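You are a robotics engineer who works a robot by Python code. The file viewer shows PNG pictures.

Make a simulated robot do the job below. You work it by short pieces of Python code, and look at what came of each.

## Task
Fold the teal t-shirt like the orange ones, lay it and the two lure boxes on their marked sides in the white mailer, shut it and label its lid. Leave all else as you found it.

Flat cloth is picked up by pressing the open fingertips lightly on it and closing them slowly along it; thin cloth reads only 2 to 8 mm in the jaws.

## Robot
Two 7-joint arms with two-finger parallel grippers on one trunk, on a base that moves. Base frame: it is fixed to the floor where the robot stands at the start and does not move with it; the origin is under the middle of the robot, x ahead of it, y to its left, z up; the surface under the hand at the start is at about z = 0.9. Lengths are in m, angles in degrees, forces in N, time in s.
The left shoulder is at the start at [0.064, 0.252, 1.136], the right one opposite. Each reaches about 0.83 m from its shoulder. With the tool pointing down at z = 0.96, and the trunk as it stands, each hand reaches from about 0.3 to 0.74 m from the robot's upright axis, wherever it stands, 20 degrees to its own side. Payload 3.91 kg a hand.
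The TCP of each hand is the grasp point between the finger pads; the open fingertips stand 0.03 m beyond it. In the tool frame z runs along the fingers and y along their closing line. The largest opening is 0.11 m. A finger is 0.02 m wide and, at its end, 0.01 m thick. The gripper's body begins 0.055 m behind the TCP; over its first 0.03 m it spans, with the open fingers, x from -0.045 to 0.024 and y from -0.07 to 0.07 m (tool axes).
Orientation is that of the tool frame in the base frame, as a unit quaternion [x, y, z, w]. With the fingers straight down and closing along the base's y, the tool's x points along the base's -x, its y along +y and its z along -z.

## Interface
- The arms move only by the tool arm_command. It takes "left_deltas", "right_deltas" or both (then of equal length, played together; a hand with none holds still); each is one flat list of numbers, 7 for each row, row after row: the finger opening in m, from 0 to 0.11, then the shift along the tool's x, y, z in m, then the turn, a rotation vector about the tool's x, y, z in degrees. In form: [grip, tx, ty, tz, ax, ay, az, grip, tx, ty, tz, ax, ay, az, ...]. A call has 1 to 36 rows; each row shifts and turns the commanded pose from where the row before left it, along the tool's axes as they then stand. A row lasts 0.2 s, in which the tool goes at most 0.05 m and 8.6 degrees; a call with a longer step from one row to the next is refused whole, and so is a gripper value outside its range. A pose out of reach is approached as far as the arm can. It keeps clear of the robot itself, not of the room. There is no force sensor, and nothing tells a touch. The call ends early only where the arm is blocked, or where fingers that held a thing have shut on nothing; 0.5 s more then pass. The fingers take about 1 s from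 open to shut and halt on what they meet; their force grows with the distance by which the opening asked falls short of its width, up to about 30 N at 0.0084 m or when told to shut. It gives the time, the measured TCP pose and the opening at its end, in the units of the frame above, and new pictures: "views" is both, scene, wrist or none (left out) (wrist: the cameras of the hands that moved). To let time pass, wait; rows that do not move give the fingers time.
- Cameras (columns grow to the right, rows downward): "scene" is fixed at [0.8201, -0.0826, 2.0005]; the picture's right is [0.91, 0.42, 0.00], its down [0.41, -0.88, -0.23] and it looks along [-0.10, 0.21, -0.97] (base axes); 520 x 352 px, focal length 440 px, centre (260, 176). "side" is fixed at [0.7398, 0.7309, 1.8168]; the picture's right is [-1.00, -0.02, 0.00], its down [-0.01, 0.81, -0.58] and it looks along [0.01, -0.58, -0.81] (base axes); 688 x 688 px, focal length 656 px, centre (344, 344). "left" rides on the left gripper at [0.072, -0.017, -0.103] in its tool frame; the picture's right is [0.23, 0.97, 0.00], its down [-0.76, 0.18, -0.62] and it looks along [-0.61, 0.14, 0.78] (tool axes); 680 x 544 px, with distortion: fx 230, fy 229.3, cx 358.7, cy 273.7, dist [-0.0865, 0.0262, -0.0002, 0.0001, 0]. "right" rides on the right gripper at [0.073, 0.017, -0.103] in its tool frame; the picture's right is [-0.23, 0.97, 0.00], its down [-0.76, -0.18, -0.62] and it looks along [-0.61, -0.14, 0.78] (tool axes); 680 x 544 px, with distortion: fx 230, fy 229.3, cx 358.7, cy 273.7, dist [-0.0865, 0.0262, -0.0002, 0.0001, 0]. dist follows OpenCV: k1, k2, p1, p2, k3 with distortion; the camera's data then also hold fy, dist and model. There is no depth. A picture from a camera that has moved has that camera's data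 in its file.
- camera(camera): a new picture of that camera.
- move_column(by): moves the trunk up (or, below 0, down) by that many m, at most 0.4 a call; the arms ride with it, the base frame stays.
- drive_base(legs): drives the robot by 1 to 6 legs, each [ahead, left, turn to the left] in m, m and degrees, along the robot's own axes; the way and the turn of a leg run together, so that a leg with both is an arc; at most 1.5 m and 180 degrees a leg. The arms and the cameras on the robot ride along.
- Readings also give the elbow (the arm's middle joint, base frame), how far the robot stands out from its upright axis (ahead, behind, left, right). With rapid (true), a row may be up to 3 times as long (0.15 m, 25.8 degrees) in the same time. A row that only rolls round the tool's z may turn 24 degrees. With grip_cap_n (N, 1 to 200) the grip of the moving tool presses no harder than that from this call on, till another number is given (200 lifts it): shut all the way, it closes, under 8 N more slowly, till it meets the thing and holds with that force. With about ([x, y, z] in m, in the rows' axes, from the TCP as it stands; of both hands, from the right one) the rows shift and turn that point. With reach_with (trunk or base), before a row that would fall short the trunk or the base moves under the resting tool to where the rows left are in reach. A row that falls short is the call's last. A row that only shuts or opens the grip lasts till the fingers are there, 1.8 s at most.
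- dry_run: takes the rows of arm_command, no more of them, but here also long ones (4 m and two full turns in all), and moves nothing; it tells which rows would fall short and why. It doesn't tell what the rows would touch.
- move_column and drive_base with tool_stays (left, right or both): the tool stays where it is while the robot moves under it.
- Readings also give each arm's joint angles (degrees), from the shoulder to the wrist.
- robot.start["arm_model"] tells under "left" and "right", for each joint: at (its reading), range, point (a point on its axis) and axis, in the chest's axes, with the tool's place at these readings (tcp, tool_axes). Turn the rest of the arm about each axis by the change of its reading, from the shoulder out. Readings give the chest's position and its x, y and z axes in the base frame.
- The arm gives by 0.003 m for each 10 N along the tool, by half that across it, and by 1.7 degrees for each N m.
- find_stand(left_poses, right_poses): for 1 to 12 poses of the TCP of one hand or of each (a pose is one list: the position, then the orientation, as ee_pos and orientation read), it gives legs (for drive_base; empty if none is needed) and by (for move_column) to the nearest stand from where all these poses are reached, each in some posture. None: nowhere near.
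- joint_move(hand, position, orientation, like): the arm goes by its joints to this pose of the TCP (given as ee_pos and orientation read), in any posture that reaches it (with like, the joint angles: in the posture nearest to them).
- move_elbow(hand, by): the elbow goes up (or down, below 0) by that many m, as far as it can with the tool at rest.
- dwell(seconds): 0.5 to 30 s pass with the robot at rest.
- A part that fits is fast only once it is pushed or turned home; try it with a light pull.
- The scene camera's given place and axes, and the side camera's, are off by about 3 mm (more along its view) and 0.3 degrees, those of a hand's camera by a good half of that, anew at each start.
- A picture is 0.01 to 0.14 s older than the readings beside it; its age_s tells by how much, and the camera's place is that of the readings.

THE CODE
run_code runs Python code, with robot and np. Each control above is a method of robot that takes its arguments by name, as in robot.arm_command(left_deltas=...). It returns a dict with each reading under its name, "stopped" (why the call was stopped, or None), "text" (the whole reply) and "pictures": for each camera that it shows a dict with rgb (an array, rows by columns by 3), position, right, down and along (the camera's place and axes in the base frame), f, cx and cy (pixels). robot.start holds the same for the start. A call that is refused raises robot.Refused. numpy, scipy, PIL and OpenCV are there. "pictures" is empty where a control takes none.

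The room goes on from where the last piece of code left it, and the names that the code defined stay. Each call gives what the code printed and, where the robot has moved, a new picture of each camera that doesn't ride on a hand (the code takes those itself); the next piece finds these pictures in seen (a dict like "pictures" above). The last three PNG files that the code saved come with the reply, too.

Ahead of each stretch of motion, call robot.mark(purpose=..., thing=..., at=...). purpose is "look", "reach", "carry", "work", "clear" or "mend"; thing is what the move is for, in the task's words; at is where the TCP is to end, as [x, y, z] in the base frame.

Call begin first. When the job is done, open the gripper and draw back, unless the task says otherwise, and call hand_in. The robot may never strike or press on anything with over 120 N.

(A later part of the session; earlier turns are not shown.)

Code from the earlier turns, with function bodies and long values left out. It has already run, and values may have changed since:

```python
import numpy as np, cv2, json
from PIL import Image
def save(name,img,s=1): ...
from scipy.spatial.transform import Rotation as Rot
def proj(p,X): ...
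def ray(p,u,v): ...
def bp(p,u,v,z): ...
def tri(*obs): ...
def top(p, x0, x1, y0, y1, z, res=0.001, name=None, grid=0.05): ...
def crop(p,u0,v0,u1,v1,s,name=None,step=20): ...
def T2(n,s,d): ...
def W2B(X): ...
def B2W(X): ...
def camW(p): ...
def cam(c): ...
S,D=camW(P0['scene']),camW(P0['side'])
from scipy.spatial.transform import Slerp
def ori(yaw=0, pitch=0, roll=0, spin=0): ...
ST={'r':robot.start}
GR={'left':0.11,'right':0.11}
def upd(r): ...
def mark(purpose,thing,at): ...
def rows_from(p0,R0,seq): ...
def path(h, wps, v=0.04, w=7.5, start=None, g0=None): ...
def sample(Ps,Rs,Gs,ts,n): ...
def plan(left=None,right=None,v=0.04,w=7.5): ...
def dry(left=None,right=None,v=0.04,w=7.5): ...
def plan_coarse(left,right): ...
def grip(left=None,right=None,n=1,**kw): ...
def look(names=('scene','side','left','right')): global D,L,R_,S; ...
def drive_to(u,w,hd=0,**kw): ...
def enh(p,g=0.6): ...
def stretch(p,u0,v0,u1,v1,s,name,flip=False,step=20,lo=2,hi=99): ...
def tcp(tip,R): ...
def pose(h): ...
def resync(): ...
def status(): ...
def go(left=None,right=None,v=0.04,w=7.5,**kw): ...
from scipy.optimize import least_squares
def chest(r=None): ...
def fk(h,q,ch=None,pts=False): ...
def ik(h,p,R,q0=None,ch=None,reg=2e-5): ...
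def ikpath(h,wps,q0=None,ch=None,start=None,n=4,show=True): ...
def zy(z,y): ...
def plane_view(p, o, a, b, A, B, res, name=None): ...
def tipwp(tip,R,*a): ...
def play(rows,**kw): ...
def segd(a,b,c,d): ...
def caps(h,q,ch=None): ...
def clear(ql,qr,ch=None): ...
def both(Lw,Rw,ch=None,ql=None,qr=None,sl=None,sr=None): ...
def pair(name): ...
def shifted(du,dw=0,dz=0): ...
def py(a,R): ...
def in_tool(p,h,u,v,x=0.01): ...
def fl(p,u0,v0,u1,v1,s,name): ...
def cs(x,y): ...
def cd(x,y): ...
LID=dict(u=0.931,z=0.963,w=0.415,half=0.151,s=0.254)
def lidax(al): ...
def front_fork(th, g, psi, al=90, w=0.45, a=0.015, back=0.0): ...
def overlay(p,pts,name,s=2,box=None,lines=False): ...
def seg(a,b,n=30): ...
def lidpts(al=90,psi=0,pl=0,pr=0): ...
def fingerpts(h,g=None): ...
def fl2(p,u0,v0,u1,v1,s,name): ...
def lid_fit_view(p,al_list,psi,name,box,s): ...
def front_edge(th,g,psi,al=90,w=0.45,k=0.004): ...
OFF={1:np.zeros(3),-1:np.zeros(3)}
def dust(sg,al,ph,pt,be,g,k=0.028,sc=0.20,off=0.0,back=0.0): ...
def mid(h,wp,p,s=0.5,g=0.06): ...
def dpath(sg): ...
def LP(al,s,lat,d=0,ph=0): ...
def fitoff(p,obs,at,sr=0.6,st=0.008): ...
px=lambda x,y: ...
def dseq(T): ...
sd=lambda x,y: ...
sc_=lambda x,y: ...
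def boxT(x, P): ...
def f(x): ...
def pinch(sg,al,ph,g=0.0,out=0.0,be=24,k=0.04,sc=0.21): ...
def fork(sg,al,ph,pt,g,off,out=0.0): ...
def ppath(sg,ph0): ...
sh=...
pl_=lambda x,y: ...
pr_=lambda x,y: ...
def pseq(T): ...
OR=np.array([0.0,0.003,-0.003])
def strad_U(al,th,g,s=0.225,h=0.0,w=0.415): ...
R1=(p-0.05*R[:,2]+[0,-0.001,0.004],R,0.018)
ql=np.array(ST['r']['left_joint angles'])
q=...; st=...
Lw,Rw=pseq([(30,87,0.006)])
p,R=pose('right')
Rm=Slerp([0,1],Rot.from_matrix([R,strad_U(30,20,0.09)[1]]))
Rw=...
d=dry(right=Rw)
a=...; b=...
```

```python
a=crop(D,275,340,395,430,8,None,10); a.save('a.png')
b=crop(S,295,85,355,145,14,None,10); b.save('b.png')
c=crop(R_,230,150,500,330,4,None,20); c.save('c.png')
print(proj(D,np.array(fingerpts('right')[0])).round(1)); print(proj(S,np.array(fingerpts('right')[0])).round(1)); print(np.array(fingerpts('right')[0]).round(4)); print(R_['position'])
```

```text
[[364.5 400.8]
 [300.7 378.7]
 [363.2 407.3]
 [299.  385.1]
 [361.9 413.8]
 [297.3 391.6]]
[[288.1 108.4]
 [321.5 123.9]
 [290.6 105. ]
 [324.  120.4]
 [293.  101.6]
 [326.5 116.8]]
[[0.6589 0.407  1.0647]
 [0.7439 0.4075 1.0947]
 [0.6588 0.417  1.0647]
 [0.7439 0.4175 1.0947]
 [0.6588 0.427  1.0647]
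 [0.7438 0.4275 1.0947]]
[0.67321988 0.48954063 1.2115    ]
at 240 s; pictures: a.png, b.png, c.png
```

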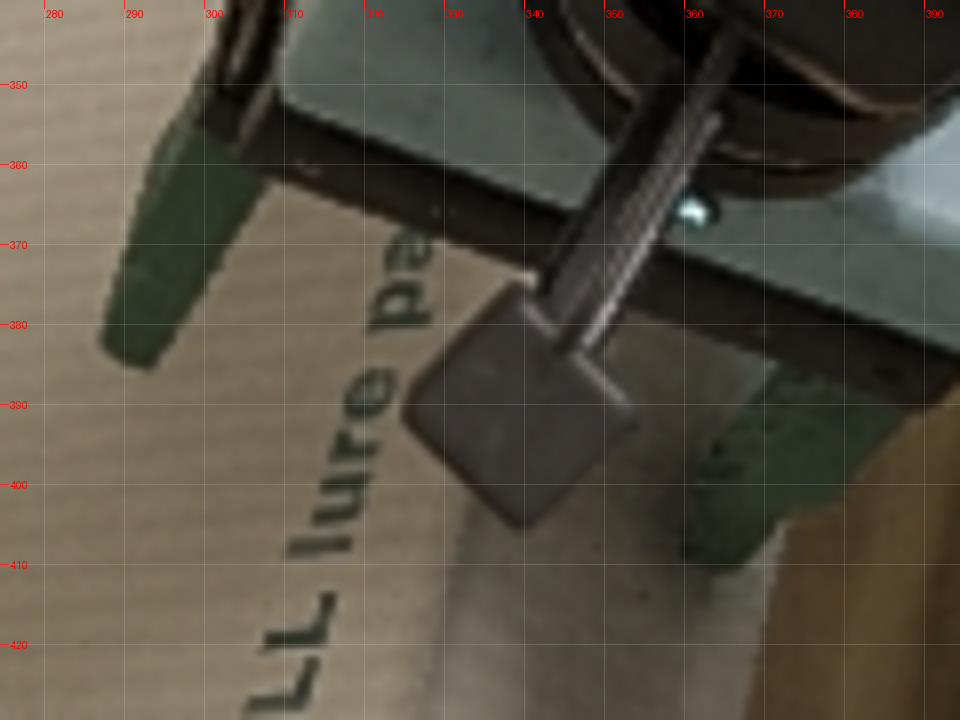

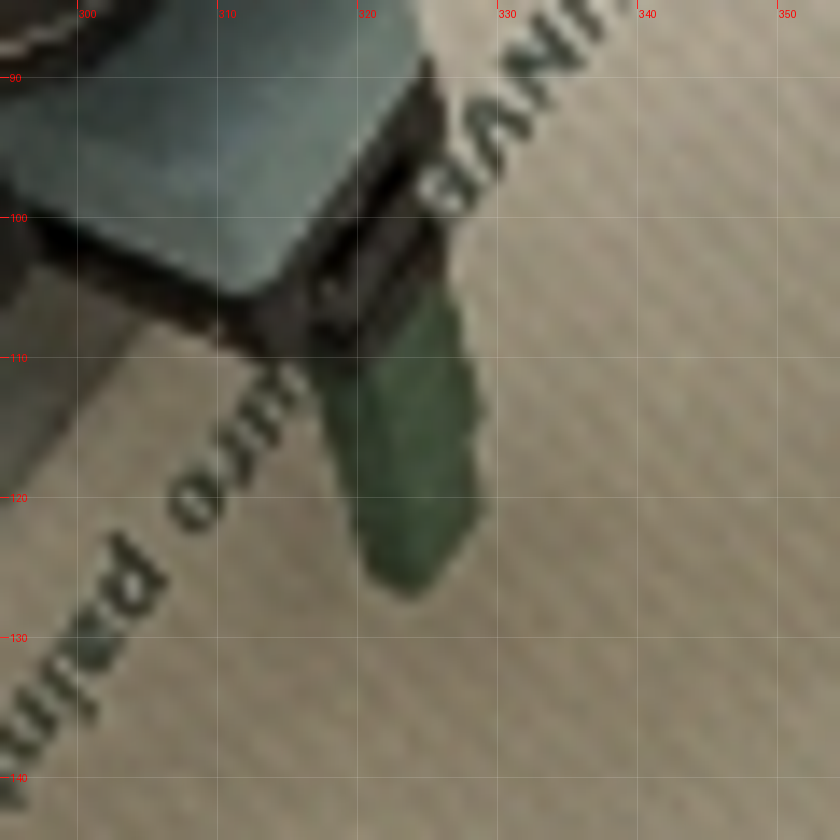

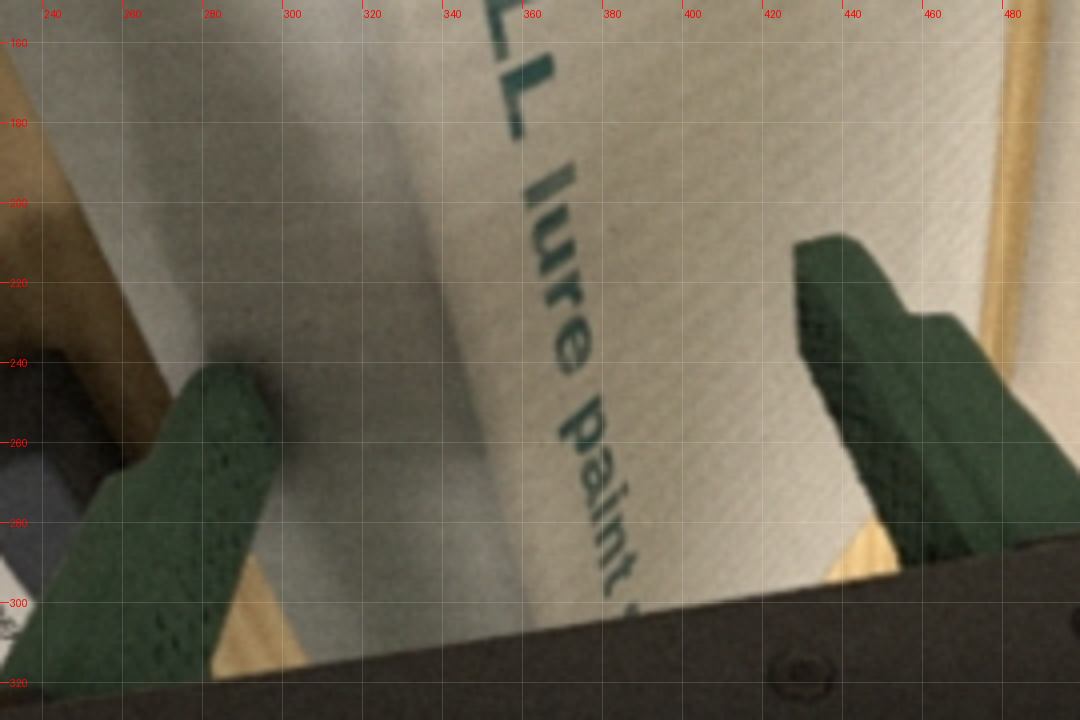

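```python
def linedist(p,A,B,pts):
    # angular distance (in px) of picture points from the 3D line AB
    nrm=np.cross(A-p['position'],B-p['position']); nrm/=np.linalg.norm(nrm)
    return np.array([p['f']*(ray(p,u,v)@nrm)/np.linalg.norm(ray(p,u,v)) for u,v in pts])
def sect(x):
    uH,zH,yaw,al,psi=x; es,n=lidax(al); H=np.array([uH,0,zH]); a=np.radians(psi); f=es*np.cos(a)+n*np.sin(a); m=-es*np.sin(a)+n*np.cos(a)
    C=H+0.255*es; bis=-(n+m)/np.linalg.norm(n+m)
    return dict(H=H,C=C,es=es,n=n,f=f,m=m,hinge=H+0.003*np.array([0.7,0,0.7]),crease=C+0.003*bis,edge=C+0.058*f-0.002*m,wall=np.array([uH-0.2585,0,zH+0.001]))
def line3(P,yaw,w0=0.415):
    d=np.array([-np.sin(np.radians(yaw)),np.cos(np.radians(yaw)),0]); P=P+[0,w0,0]; return P-0.15*d,P+0.15*d
def fitsect(p,obs,x0,sig):
    x0=np.array(x0,float); sig=np.array(sig,float)
    def f(x):
        G=sect(x); return np.r_[np.concatenate([linedist(p,*line3(G[k],x[2]),v) for k,v in obs.items()]),(x-x0)/sig]
    s=least_squares(f,x0,x_scale=sig); print('uH,zH,yaw,al,psi',s.x.round(4),'res',s.fun[:-5].round(1)); return s.x
c4=lambda P:[(230+x/4-0.5,150+y/4-0.5) for x,y in P]; c16=lambda P:[(x/1.6-0.5,y/1.6-0.5) for x,y in P]
obs=dict(crease=c4([(395,130),(450,320),(490,450),(537,620)])+c16([(452,3),(497,200)]),edge=c4([(0,55),(85,215),(175,395),(310,665)])+c16([(243,0),(318,155)]),hinge=c4([(1003,10),(992,170),(982,335)])+c16([(797,3),(787,100)]))
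xR=fitsect(R_,obs,[0.916,0.961,-1,30,60],[0.006,0.003,2,0.7,8])
G=sect(xR); print({k:v.round(4) for k,v in G.items()})
N=np.array(fingerpts('right')[0])[2]; U=np.array(fingerpts('right')[0])[3]
print('N along flap',(N-G['C'])@G['f'],'above outer face',-(N-G['C'])@G['m']-0.003,'U s',(U-G['H'])@G['es'],'above',-(U-G['H'])@G['n']-0.003)
```

```text
uH,zH,yaw,al,psi [ 0.9116  0.957  -1.3007 30.3014 67.9228] res [-0.6 -0.   1.   0.9  1.7 -2.4 -1.3  0.1  0.4 -0.   1.6 -0.4 -1.3 -0.7
  0.7 -0.2  0.7]
{'H': array([0.9116, 0.    , 0.957 ]), 'C': array([0.6914, 0.    , 1.0857]), 'es': array([-0.8634,  0.    ,  0.5045]), 'n': array([-0.5045,  0.    , -0.8634]), 'f': array([-0.7921,  0.    , -0.6104]), 'm': array([ 0.6104,  0.    , -0.7921]), 'hinge': array([0.9137, 0.    , 0.9591]), 'crease': array([0.6912, 0.    , 1.0887]), 'edge': array([0.6442, 0.    , 1.0518]), 'wall': array([0.6531, 0.    , 0.958 ])}
N along flap 0.038597590215311124 above outer face 0.00026506063207385085 U s 0.21426470813651918 above 0.031312395860567895
at 240 s; pictures: none, as the robot has not moved
```

```python
def strad(x,dc=0.039,su=0.235,hu=0.0,hn=0.0,w=0.418,sh_=(0,0)):
    G=sect(x); N=G['C']+dc*G['f']-(0.003+hn)*G['m']; U=G['H']+su*G['es']-(0.003+hu)*G['n']
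    d=U-N; g=np.linalg.norm(d); th=np.degrees(np.arctan2(d[2],d[0])); R=ori(0,th,0,-90)
    return ((U+N)/2-0.03*R[:,2]+[sh_[0],w,sh_[1]],R,g)
X=lambda al,psi:[xR[0],xR[1],0,al,psi]
wp=strad(X(30.3,67),hu=-0.0005); print(wp[0].round(4),wp[2],np.degrees(np.arcsin(wp[1][0,2])))
mark('work','lid of the mailer',wp[0])
r=go(right=[(*wp,0.006)],w=3); status()
look(['right']); overlay(R_,[],'a.png',3,(230,130,500,330))
p,R=pose('left')
Rh=ori(0,35,0,-180)
Rm=Slerp([0,1],Rot.from_matrix([R,Rh]))
Lw=[(p-0.05*R[:,2]+[0,0.001,-0.002],R,0.018,0.025),(p-0.078*R[:,2]+[0,0.024,0.002],Rm(0.08).as_matrix(),0.02,0.03),(np.array([0.655,0.65,1.07]),Rm(0.4).as_matrix(),0.03)]
Lw2=[(np.array([0.78,0.61,1.10]),Rm(0.8).as_matrix(),0.04),(np.array([0.90,0.52,1.04]),Rh,0.04),(np.array([0.925,0.51,0.985]),Rh,0.04)]
ql=None;st=None;qr=np.array(ST['r']['right_joint angles'])
for x in Lw+Lw2:
    ql=ikpath('left',[x],ql,None,st); st=x[:2]; print('  clear %.3f'%clear(ql,qr))
g_=GR['left']; GR['left']=0.018; d=dry(left=Lw+Lw2); GR['left']=g_
```

```text
[0.6768 0.418  1.1003] 0.05319669747600355 14.111634157755972
left [0.7248 0.5733 1.0249] err [ 1.3  0.7 -1.3] 0.4deg z [ 0.99 -0.02 -0.11] y [-0.02 -1.   -0.04] grip 0.0026 q [128.8, 51.4, -122.1, 125.3, -8.3, -71.1, -70.3] elb [0.43 0.84 1.17]
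right [0.6782 0.417  1.1008] err [ 1.4 -1.   0.5] 0.2deg z [ 0.24  0.   -0.97] y [0.97 0.   0.24] grip 0.0547 q [143.0, -3.3, -100.7, 69.0, -74.5, 83.9, -19.8] elb [0.5  0.14 1.28]
t 241.3 base [0.137 0.342] -0.1 chest [0.182 0.341 1.145] [-0.4, 0.115] stopped: None
left [0.674 0.575 1.029] [ 129.   56. -123.  136.  -10.  -77.  -73.] err 0.000 0.0 elb [0.41 0.85 1.16]
  clear 0.086
left [0.646 0.598 1.036] [ 132.   64. -123.  142.   -5.  -75.  -77.] err 0.000 0.0 elb [0.37 0.88 1.17]
  clear 0.096
left [0.655 0.65  1.07 ] [ 143.   74. -116.  137.   31.  -62. -100.] err 0.000 0.0 elb [0.31 0.91 1.18]
  clear 0.093
left [0.78 0.61 1.1 ] [ 144.   48. -110.  100.   70.  -60. -121.] err 0.000 0.0 elb [0.42 0.82 1.24]
  clear 0.034
left [0.9  0.52 1.04] [ 131.   17. -109.   54.   87.  -58. -140.] err 0.000 0.0 elb [0.52 0.67 1.2 ]
  clear 0.008
left [0.925 0.51  0.985] [ 124.   10. -110.   40.   89.  -53. -145.] err 0.000 0.0 elb [0.53 0.63 1.17]
  clear 0.010
15 rows: every row is in reach
at 241 s; pictures: scene, side, a.png
```

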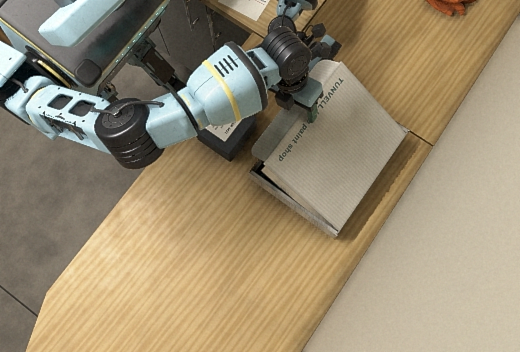

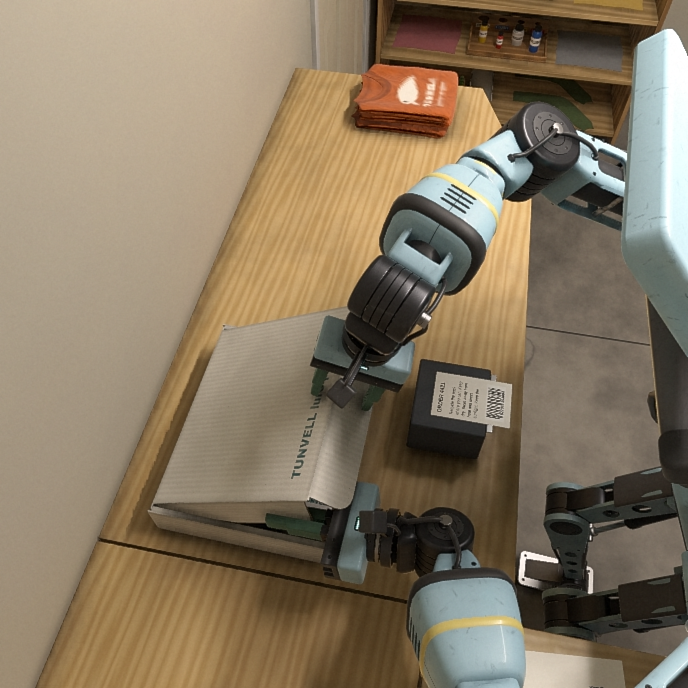

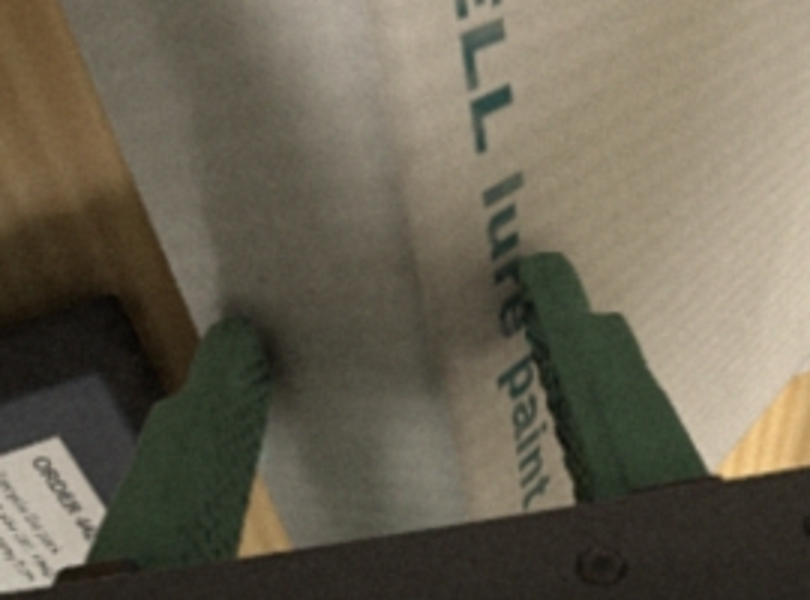

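```python
mark('clear','left side flap of the mailer lid',Lw[-1][0])
r=grip(left=0.018)
r=go(left=Lw); status()
look(['right','side'])
im1=np.array(overlay(R_,[],None,2.4,(200,0,520,330)))
mark('work','lid of the mailer',strad(X(16,70))[0])
Rw=[(*strad(X(23,68)),0.012),(*strad(X(16,70)),0.012)]
d=dry(right=Rw)
if 'every row' in d['text']:
    r=go(right=Rw,w=4); status()
    look()
    im2=np.array(overlay(R_,[],None,2.4,(200,0,520,330)))
    save('a.png',np.hstack([im1,im2]),1)
    overlay(L,[],'b.png',1.6)
    a=overlay(D,lidpts(16,70,87,87),None,2.4,(100,190,500,590))
    b=overlay(S,lidpts(16,70,87,87),None,3.7,(220,20,450,280))
    save('c.png',np.hstack([np.array(a)[:960],np.array(b)[:960]]),1)
```

```text
left [0.6562 0.6501 1.0702] err [1.2 0.1 0.2] 0.3deg z [ 0.9  -0.01 -0.43] y [-0.03 -1.   -0.02] grip 0.0296 q [147.4, 73.4, -120.0, 136.9, 31.4, -60.3, -99.1] elb [0.31 0.9  1.18]
right [0.6783 0.4168 1.101 ] err [ 1.5 -1.2  0.7] 0.2deg z [ 0.24  0.   -0.97] y [0.97 0.   0.24] grip 0.0531 q [142.9, -3.2, -100.7, 68.9, -74.4, 83.9, -19.8] elb [0.5  0.14 1.28]
t 244.1 base [0.137 0.342] -0.1 chest [0.182 0.342 1.145] [-0.4, 0.115] stopped: None
6 rows: every row is in reach
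left [0.6556 0.6504 1.0702] err [0.6 0.4 0.2] 0.2deg z [ 0.9  -0.01 -0.43] y [-0.02 -1.   -0.02] grip 0.0296 q [147.6, 73.5, -119.9, 137.1, 31.5, -60.6, -99.1] elb [0.31 0.91 1.18]
right [0.6495 0.4171 1.0371] err [ 1.1 -0.9  0.3] 0.3deg z [ 0.51  0.   -0.86] y [0.86 0.   0.51] grip 0.0533 q [146.1, -1.3, -109.8, 93.1, -93.1, 70.1, 5.2] elb [0.5  0.13 1.29]
t 245.7 base [0.137 0.342] -0.1 chest [0.183 0.341 1.144] [-0.4, 0.115] stopped: None
at 246 s; pictures: scene, side, a.png, b.png, c.png
```

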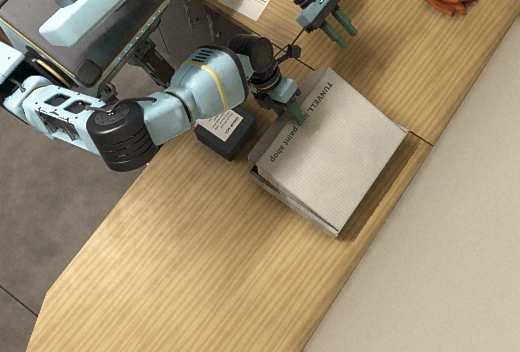

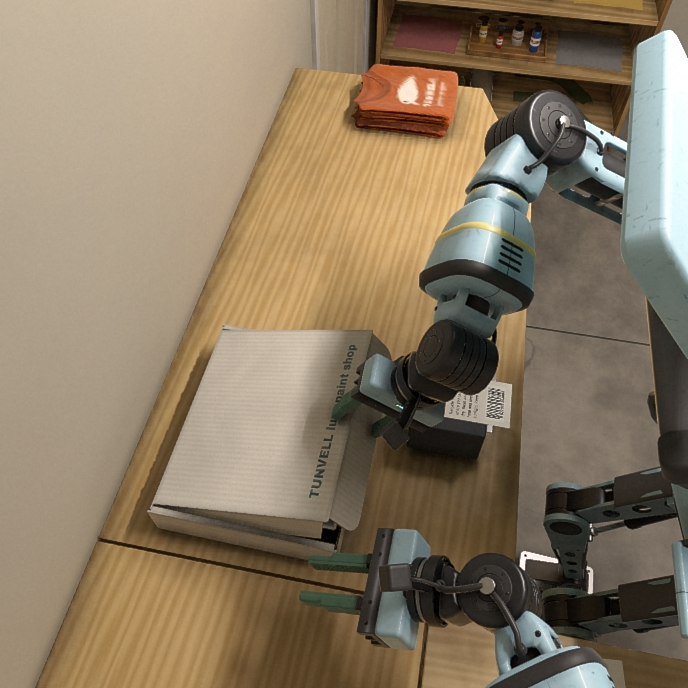

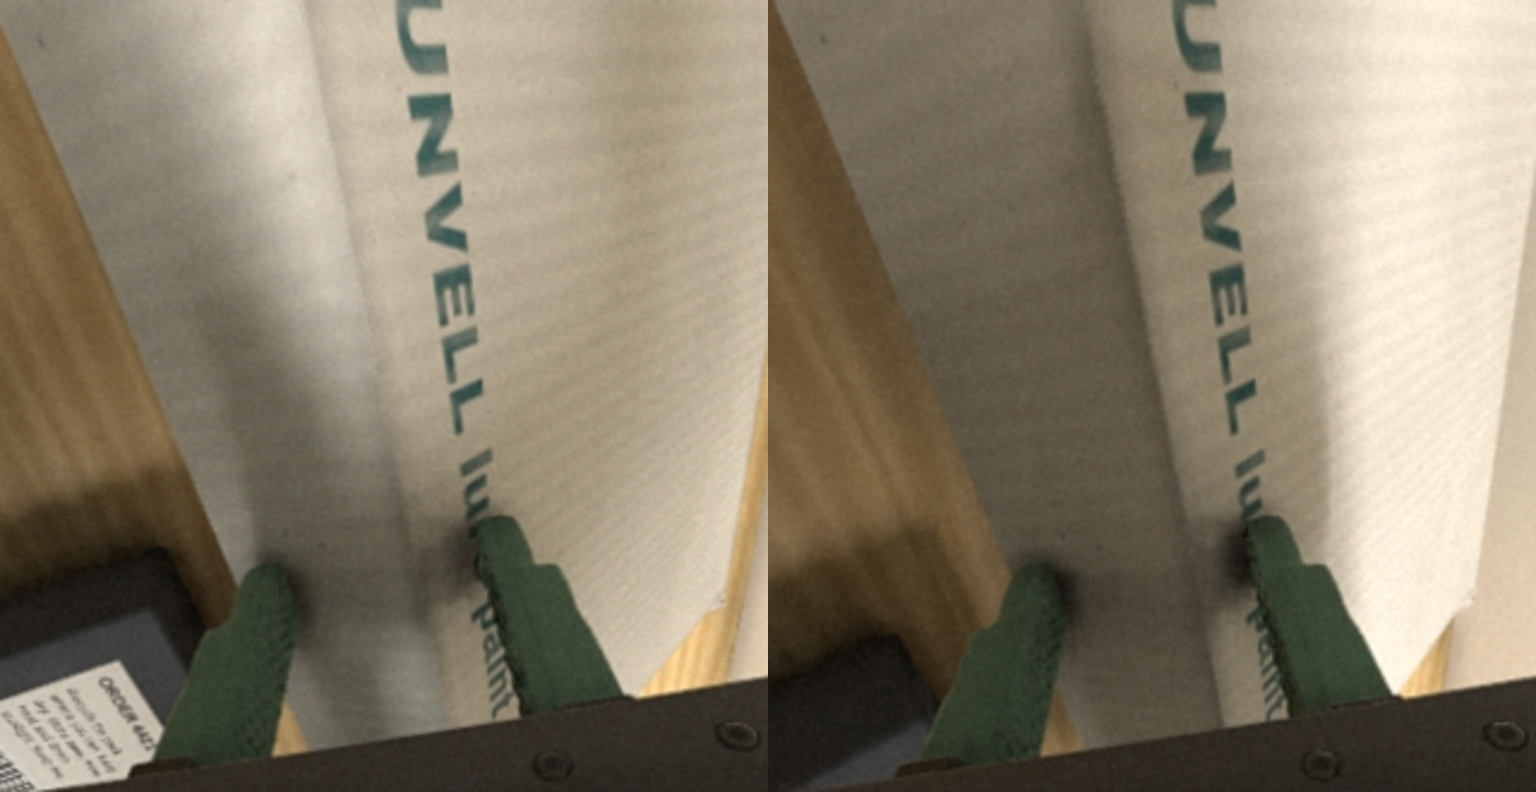

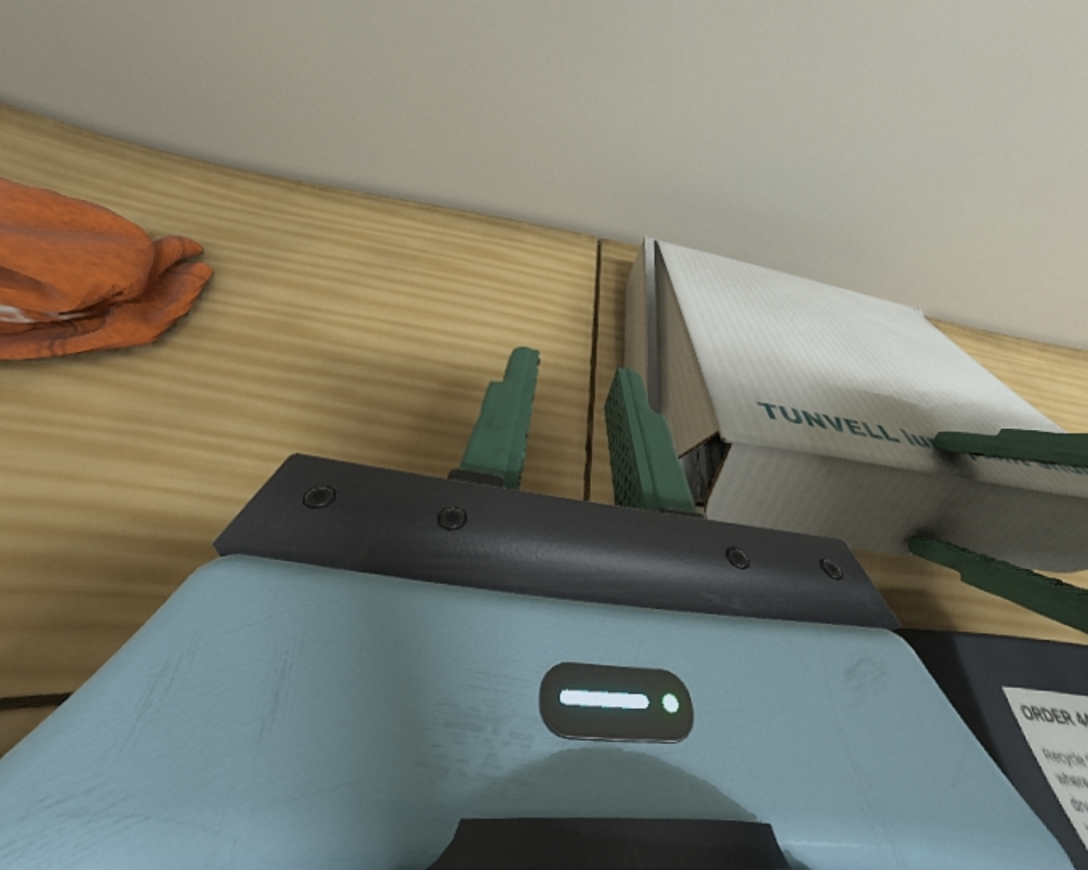

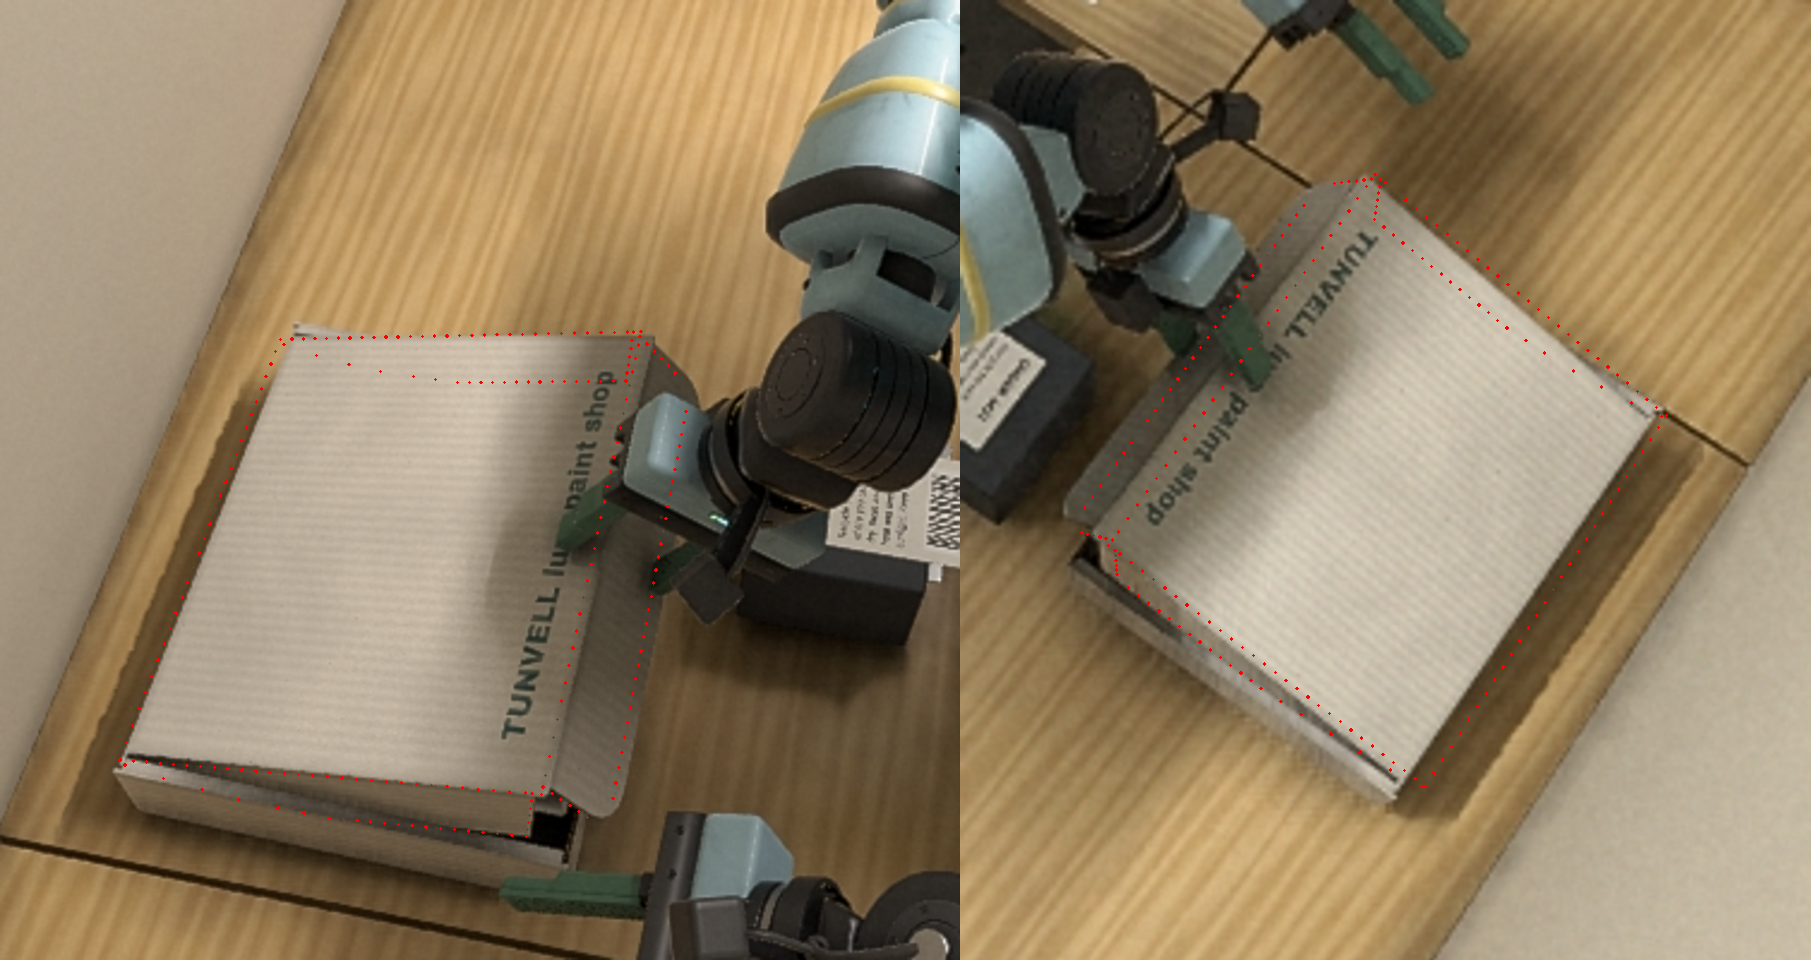

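```python
Rh=ori(0,35,0,-180)
Lw=[(np.array([0.78,0.60,1.09]),ori(0,45,0,-180),0.04),(np.array([0.905,0.53,1.04]),Rh,0.04,0.035),(np.array([0.937,0.52,0.994]),Rh,0.04,0.02)]
ql=None;st=None;qr=np.array(ST['r']['right_joint angles'])
for x in Lw:
    ql=ikpath('left',[x],ql,None,st); st=x[:2]; print('  clear %.3f'%clear(ql,qr))
d=dry(left=Lw)
if 'every row' in d['text']:
    mark('reach','rear edge of the mailer',[0.927,0.52,0.987])
    r=go(left=Lw); status()
    look()
    overlay(L,lidpts(16,70,87,87)+fingerpts('left'),'b.png',1.6)
    a=overlay(D,fingerpts('left'),None,2.4,(100,190,500,590))
    b=overlay(S,fingerpts('left'),None,3.7,(220,20,450,280))
    save('c.png',np.hstack([np.array(a)[:960],np.array(b)[:960]]),1)
```

```text
left [0.78 0.6  1.09] [ 146.   46. -114.  101.   70.  -58. -117.] err 0.000 0.0 elb [0.42 0.81 1.25]
  clear 0.058
left [0.905 0.53  1.04 ] [ 132.   17. -112.   52.   91.  -56. -142.] err 0.000 0.0 elb [0.52 0.66 1.21]
  clear 0.061
left [0.937 0.52  0.994] [ 124.    7. -112.   31.   96.  -53. -152.] err 0.000 0.0 elb [0.53 0.61 1.16]
  clear 0.018
11 rows: every row is in reach
left [0.9378 0.5205 0.9931] err [ 0.8  0.5 -0.9] 0.4deg z [ 0.57  0.   -0.82] y [ 0.01 -1.    0.  ] grip 0.0386 q [122.2, 7.7, -106.3, 31.2, 90.6, -54.6, -152.1] elb [0.53 0.61 1.16]
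right [0.65   0.4167 1.0373] err [ 1.6 -1.3  0.5] 0.2deg z [ 0.51  0.   -0.86] y [0.86 0.   0.51] grip 0.0531 q [146.0, -1.4, -109.8, 92.9, -92.9, 70.2, 5.0] elb [0.5  0.13 1.29]
t 248.4 base [0.137 0.342] -0.1 chest [0.183 0.341 1.145] [-0.4, 0.115] stopped: None
at 248 s; pictures: scene, side, b.png, c.png
```

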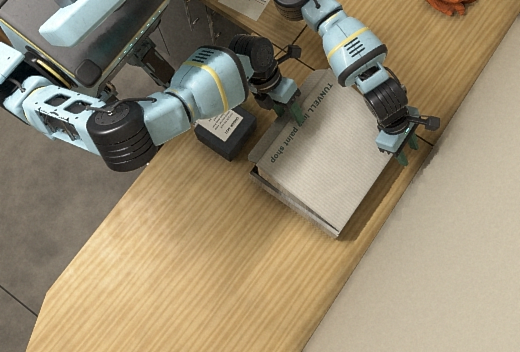

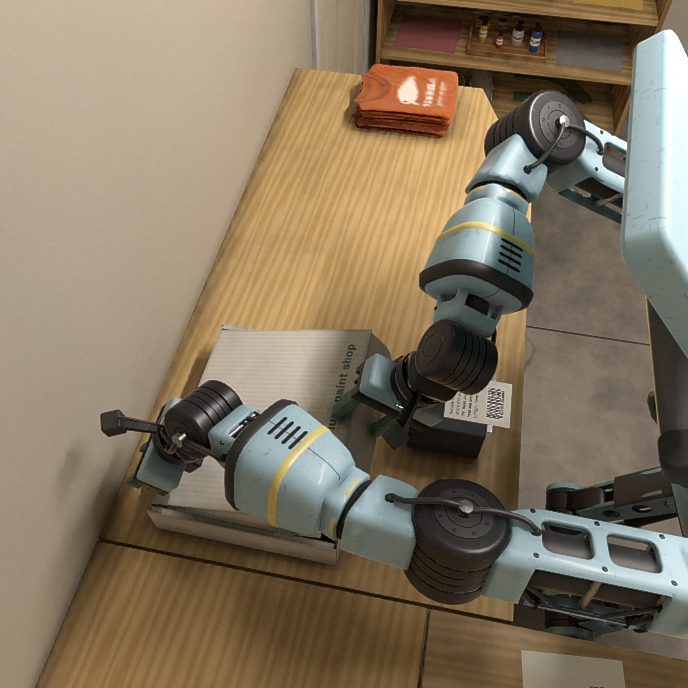

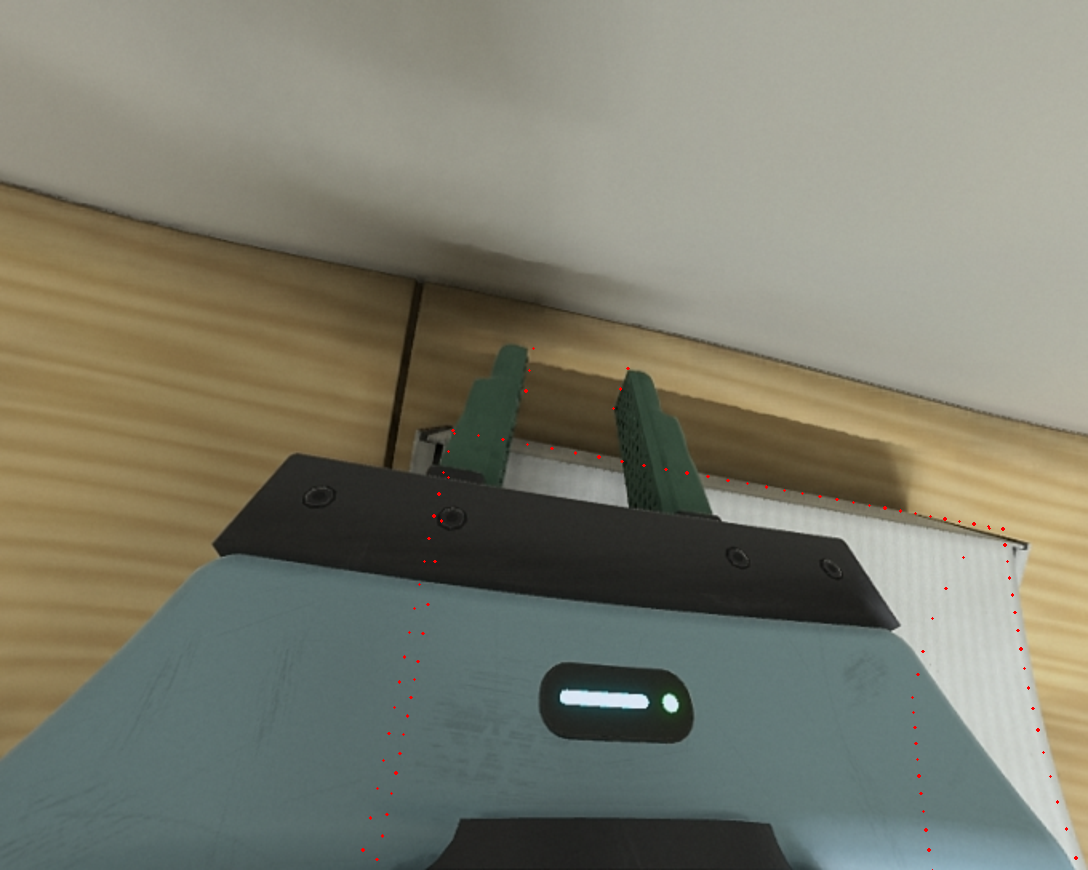

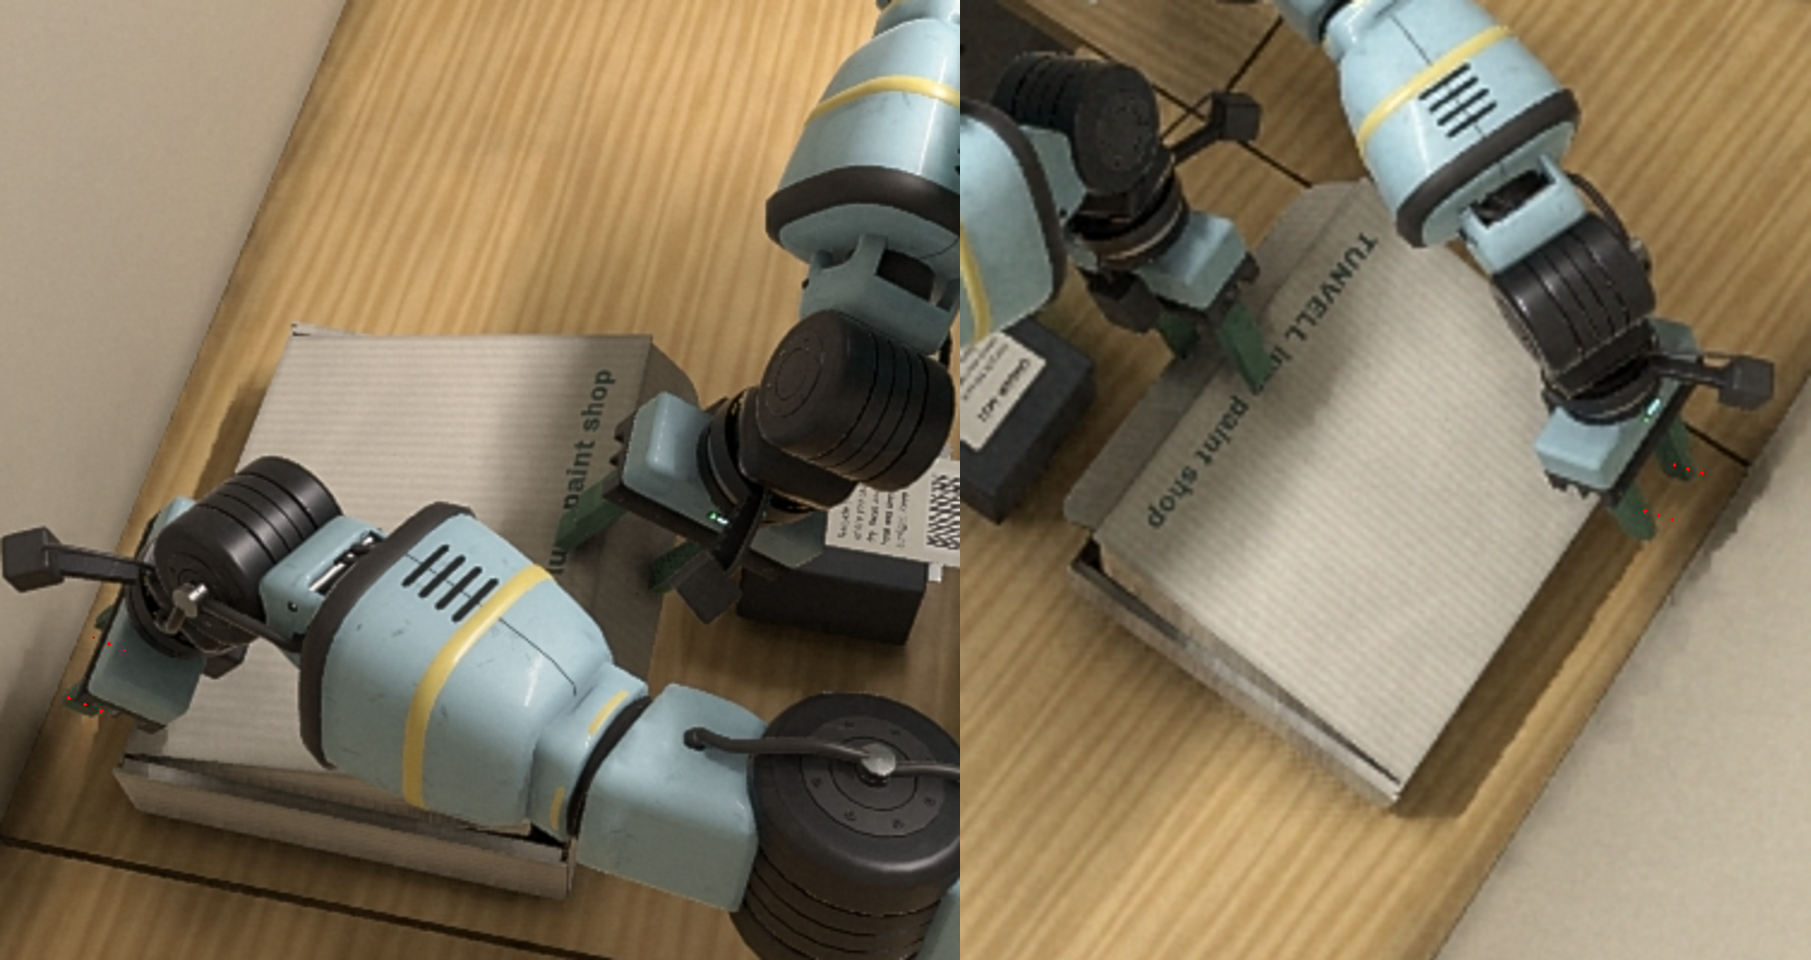

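```python
print(L['position'])
E_=[bp(L,*c16([q])[0],0.968) for q in [(530,455),(600,467),(760,497),(900,521)]]; print(np.array(E_).round(4))
uE=float(np.interp(0.52,[e_[1] for e_ in E_][::-1],[e_[0] for e_ in E_][::-1])); print(uE)
Q=np.array([uE,0.52,0.968]); hook=Q+0.0095*Rh[:,0]-0.012*Rh[:,2]; print(hook)
mark('work','rear edge of the mailer (steady it)',hook)
r=go(left=[(hook,Rh,0.04,0.008)]); status()
Rw=[(*strad(X(15.5,82),su=0.23,hu=0.001,sh_=(0.001,0)),0.005),(*strad(X(15,95),su=0.222,hu=0.001,sh_=(0.003,0)),0.005)]
for x in Rw: print(x[0].round(4),x[2],np.degrees(np.arcsin(x[1][0,2])))
d=dry(right=Rw)
if 'every row' in d['text']:
    mark('work','front flap of the mailer',Rw[-1][0])
    r=go(right=Rw,w=3); status()
    look()
    overlay(R_,[],'a.png',2.6,(180,0,560,340))
    a=overlay(D,[],None,2.4,(100,190,500,590))
    b=overlay(S,[],None,3.7,(220,20,450,280))
    save('c.png',np.hstack([np.array(a)[:960],np.array(b)[:960]]),1)
    overlay(L,[],'b.png',1.2)
```

```text
[0.9381277  0.53858651 1.1197    ]
[[0.9209 0.5333 0.968 ]
 [0.9211 0.5033 0.968 ]
 [0.9201 0.4256 0.968 ]
 [0.9199 0.341  0.968 ]]
0.9210143786471948
[0.92191341 0.52       0.9832788 ]
left [0.9225 0.5208 0.983 ] err [ 0.6  0.8 -0.3] 0.5deg z [ 0.58  0.   -0.82] y [ 0.01 -1.    0.  ] grip 0.0386 q [123.6, 12.9, -108.5, 43.3, 86.8, -53.2, -143.5] elb [0.53 0.64 1.16]
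right [0.65   0.4168 1.0373] err [ 1.6 -1.2  0.5] 0.2deg z [ 0.51  0.   -0.86] y [0.86 0.   0.51] grip 0.0531 q [146.0, -1.4, -109.8, 92.9, -92.9, 70.2, 5.0] elb [0.5  0.13 1.29]
t 249.3 base [0.137 0.342] -0.1 chest [0.182 0.341 1.145] [-0.4, 0.115] stopped: None
[0.6526 0.418  1.0307] 0.05381961761484079 36.14261601866311
[0.6614 0.418  1.0254] 0.05404453859568304 37.91407139571091
4 rows: every row is in reach
left [0.9228 0.5211 0.9838] err [0.9 1.1 0.5] 0.6deg z [ 0.58  0.   -0.81] y [ 0.01 -1.    0.  ] grip 0.0386 q [123.6, 12.9, -108.5, 43.1, 86.9, -53.2, -143.6] elb [0.53 0.64 1.16]
right [0.6613 0.4174 1.0259] err [-0.1 -0.6  0.5] 0.5deg z [ 0.61  0.01 -0.79] y [ 0.79 -0.    0.61] grip 0.0536 q [146.0, -2.7, -113.1, 94.9, -101.1, 68.2, 11.5] elb [0.5  0.13 1.29]
t 250.5 base [0.137 0.342] -0.1 chest [0.182 0.341 1.145] [-0.4, 0.115] stopped: None
at 251 s; pictures: scene, side, a.png, c.png, b.png
```

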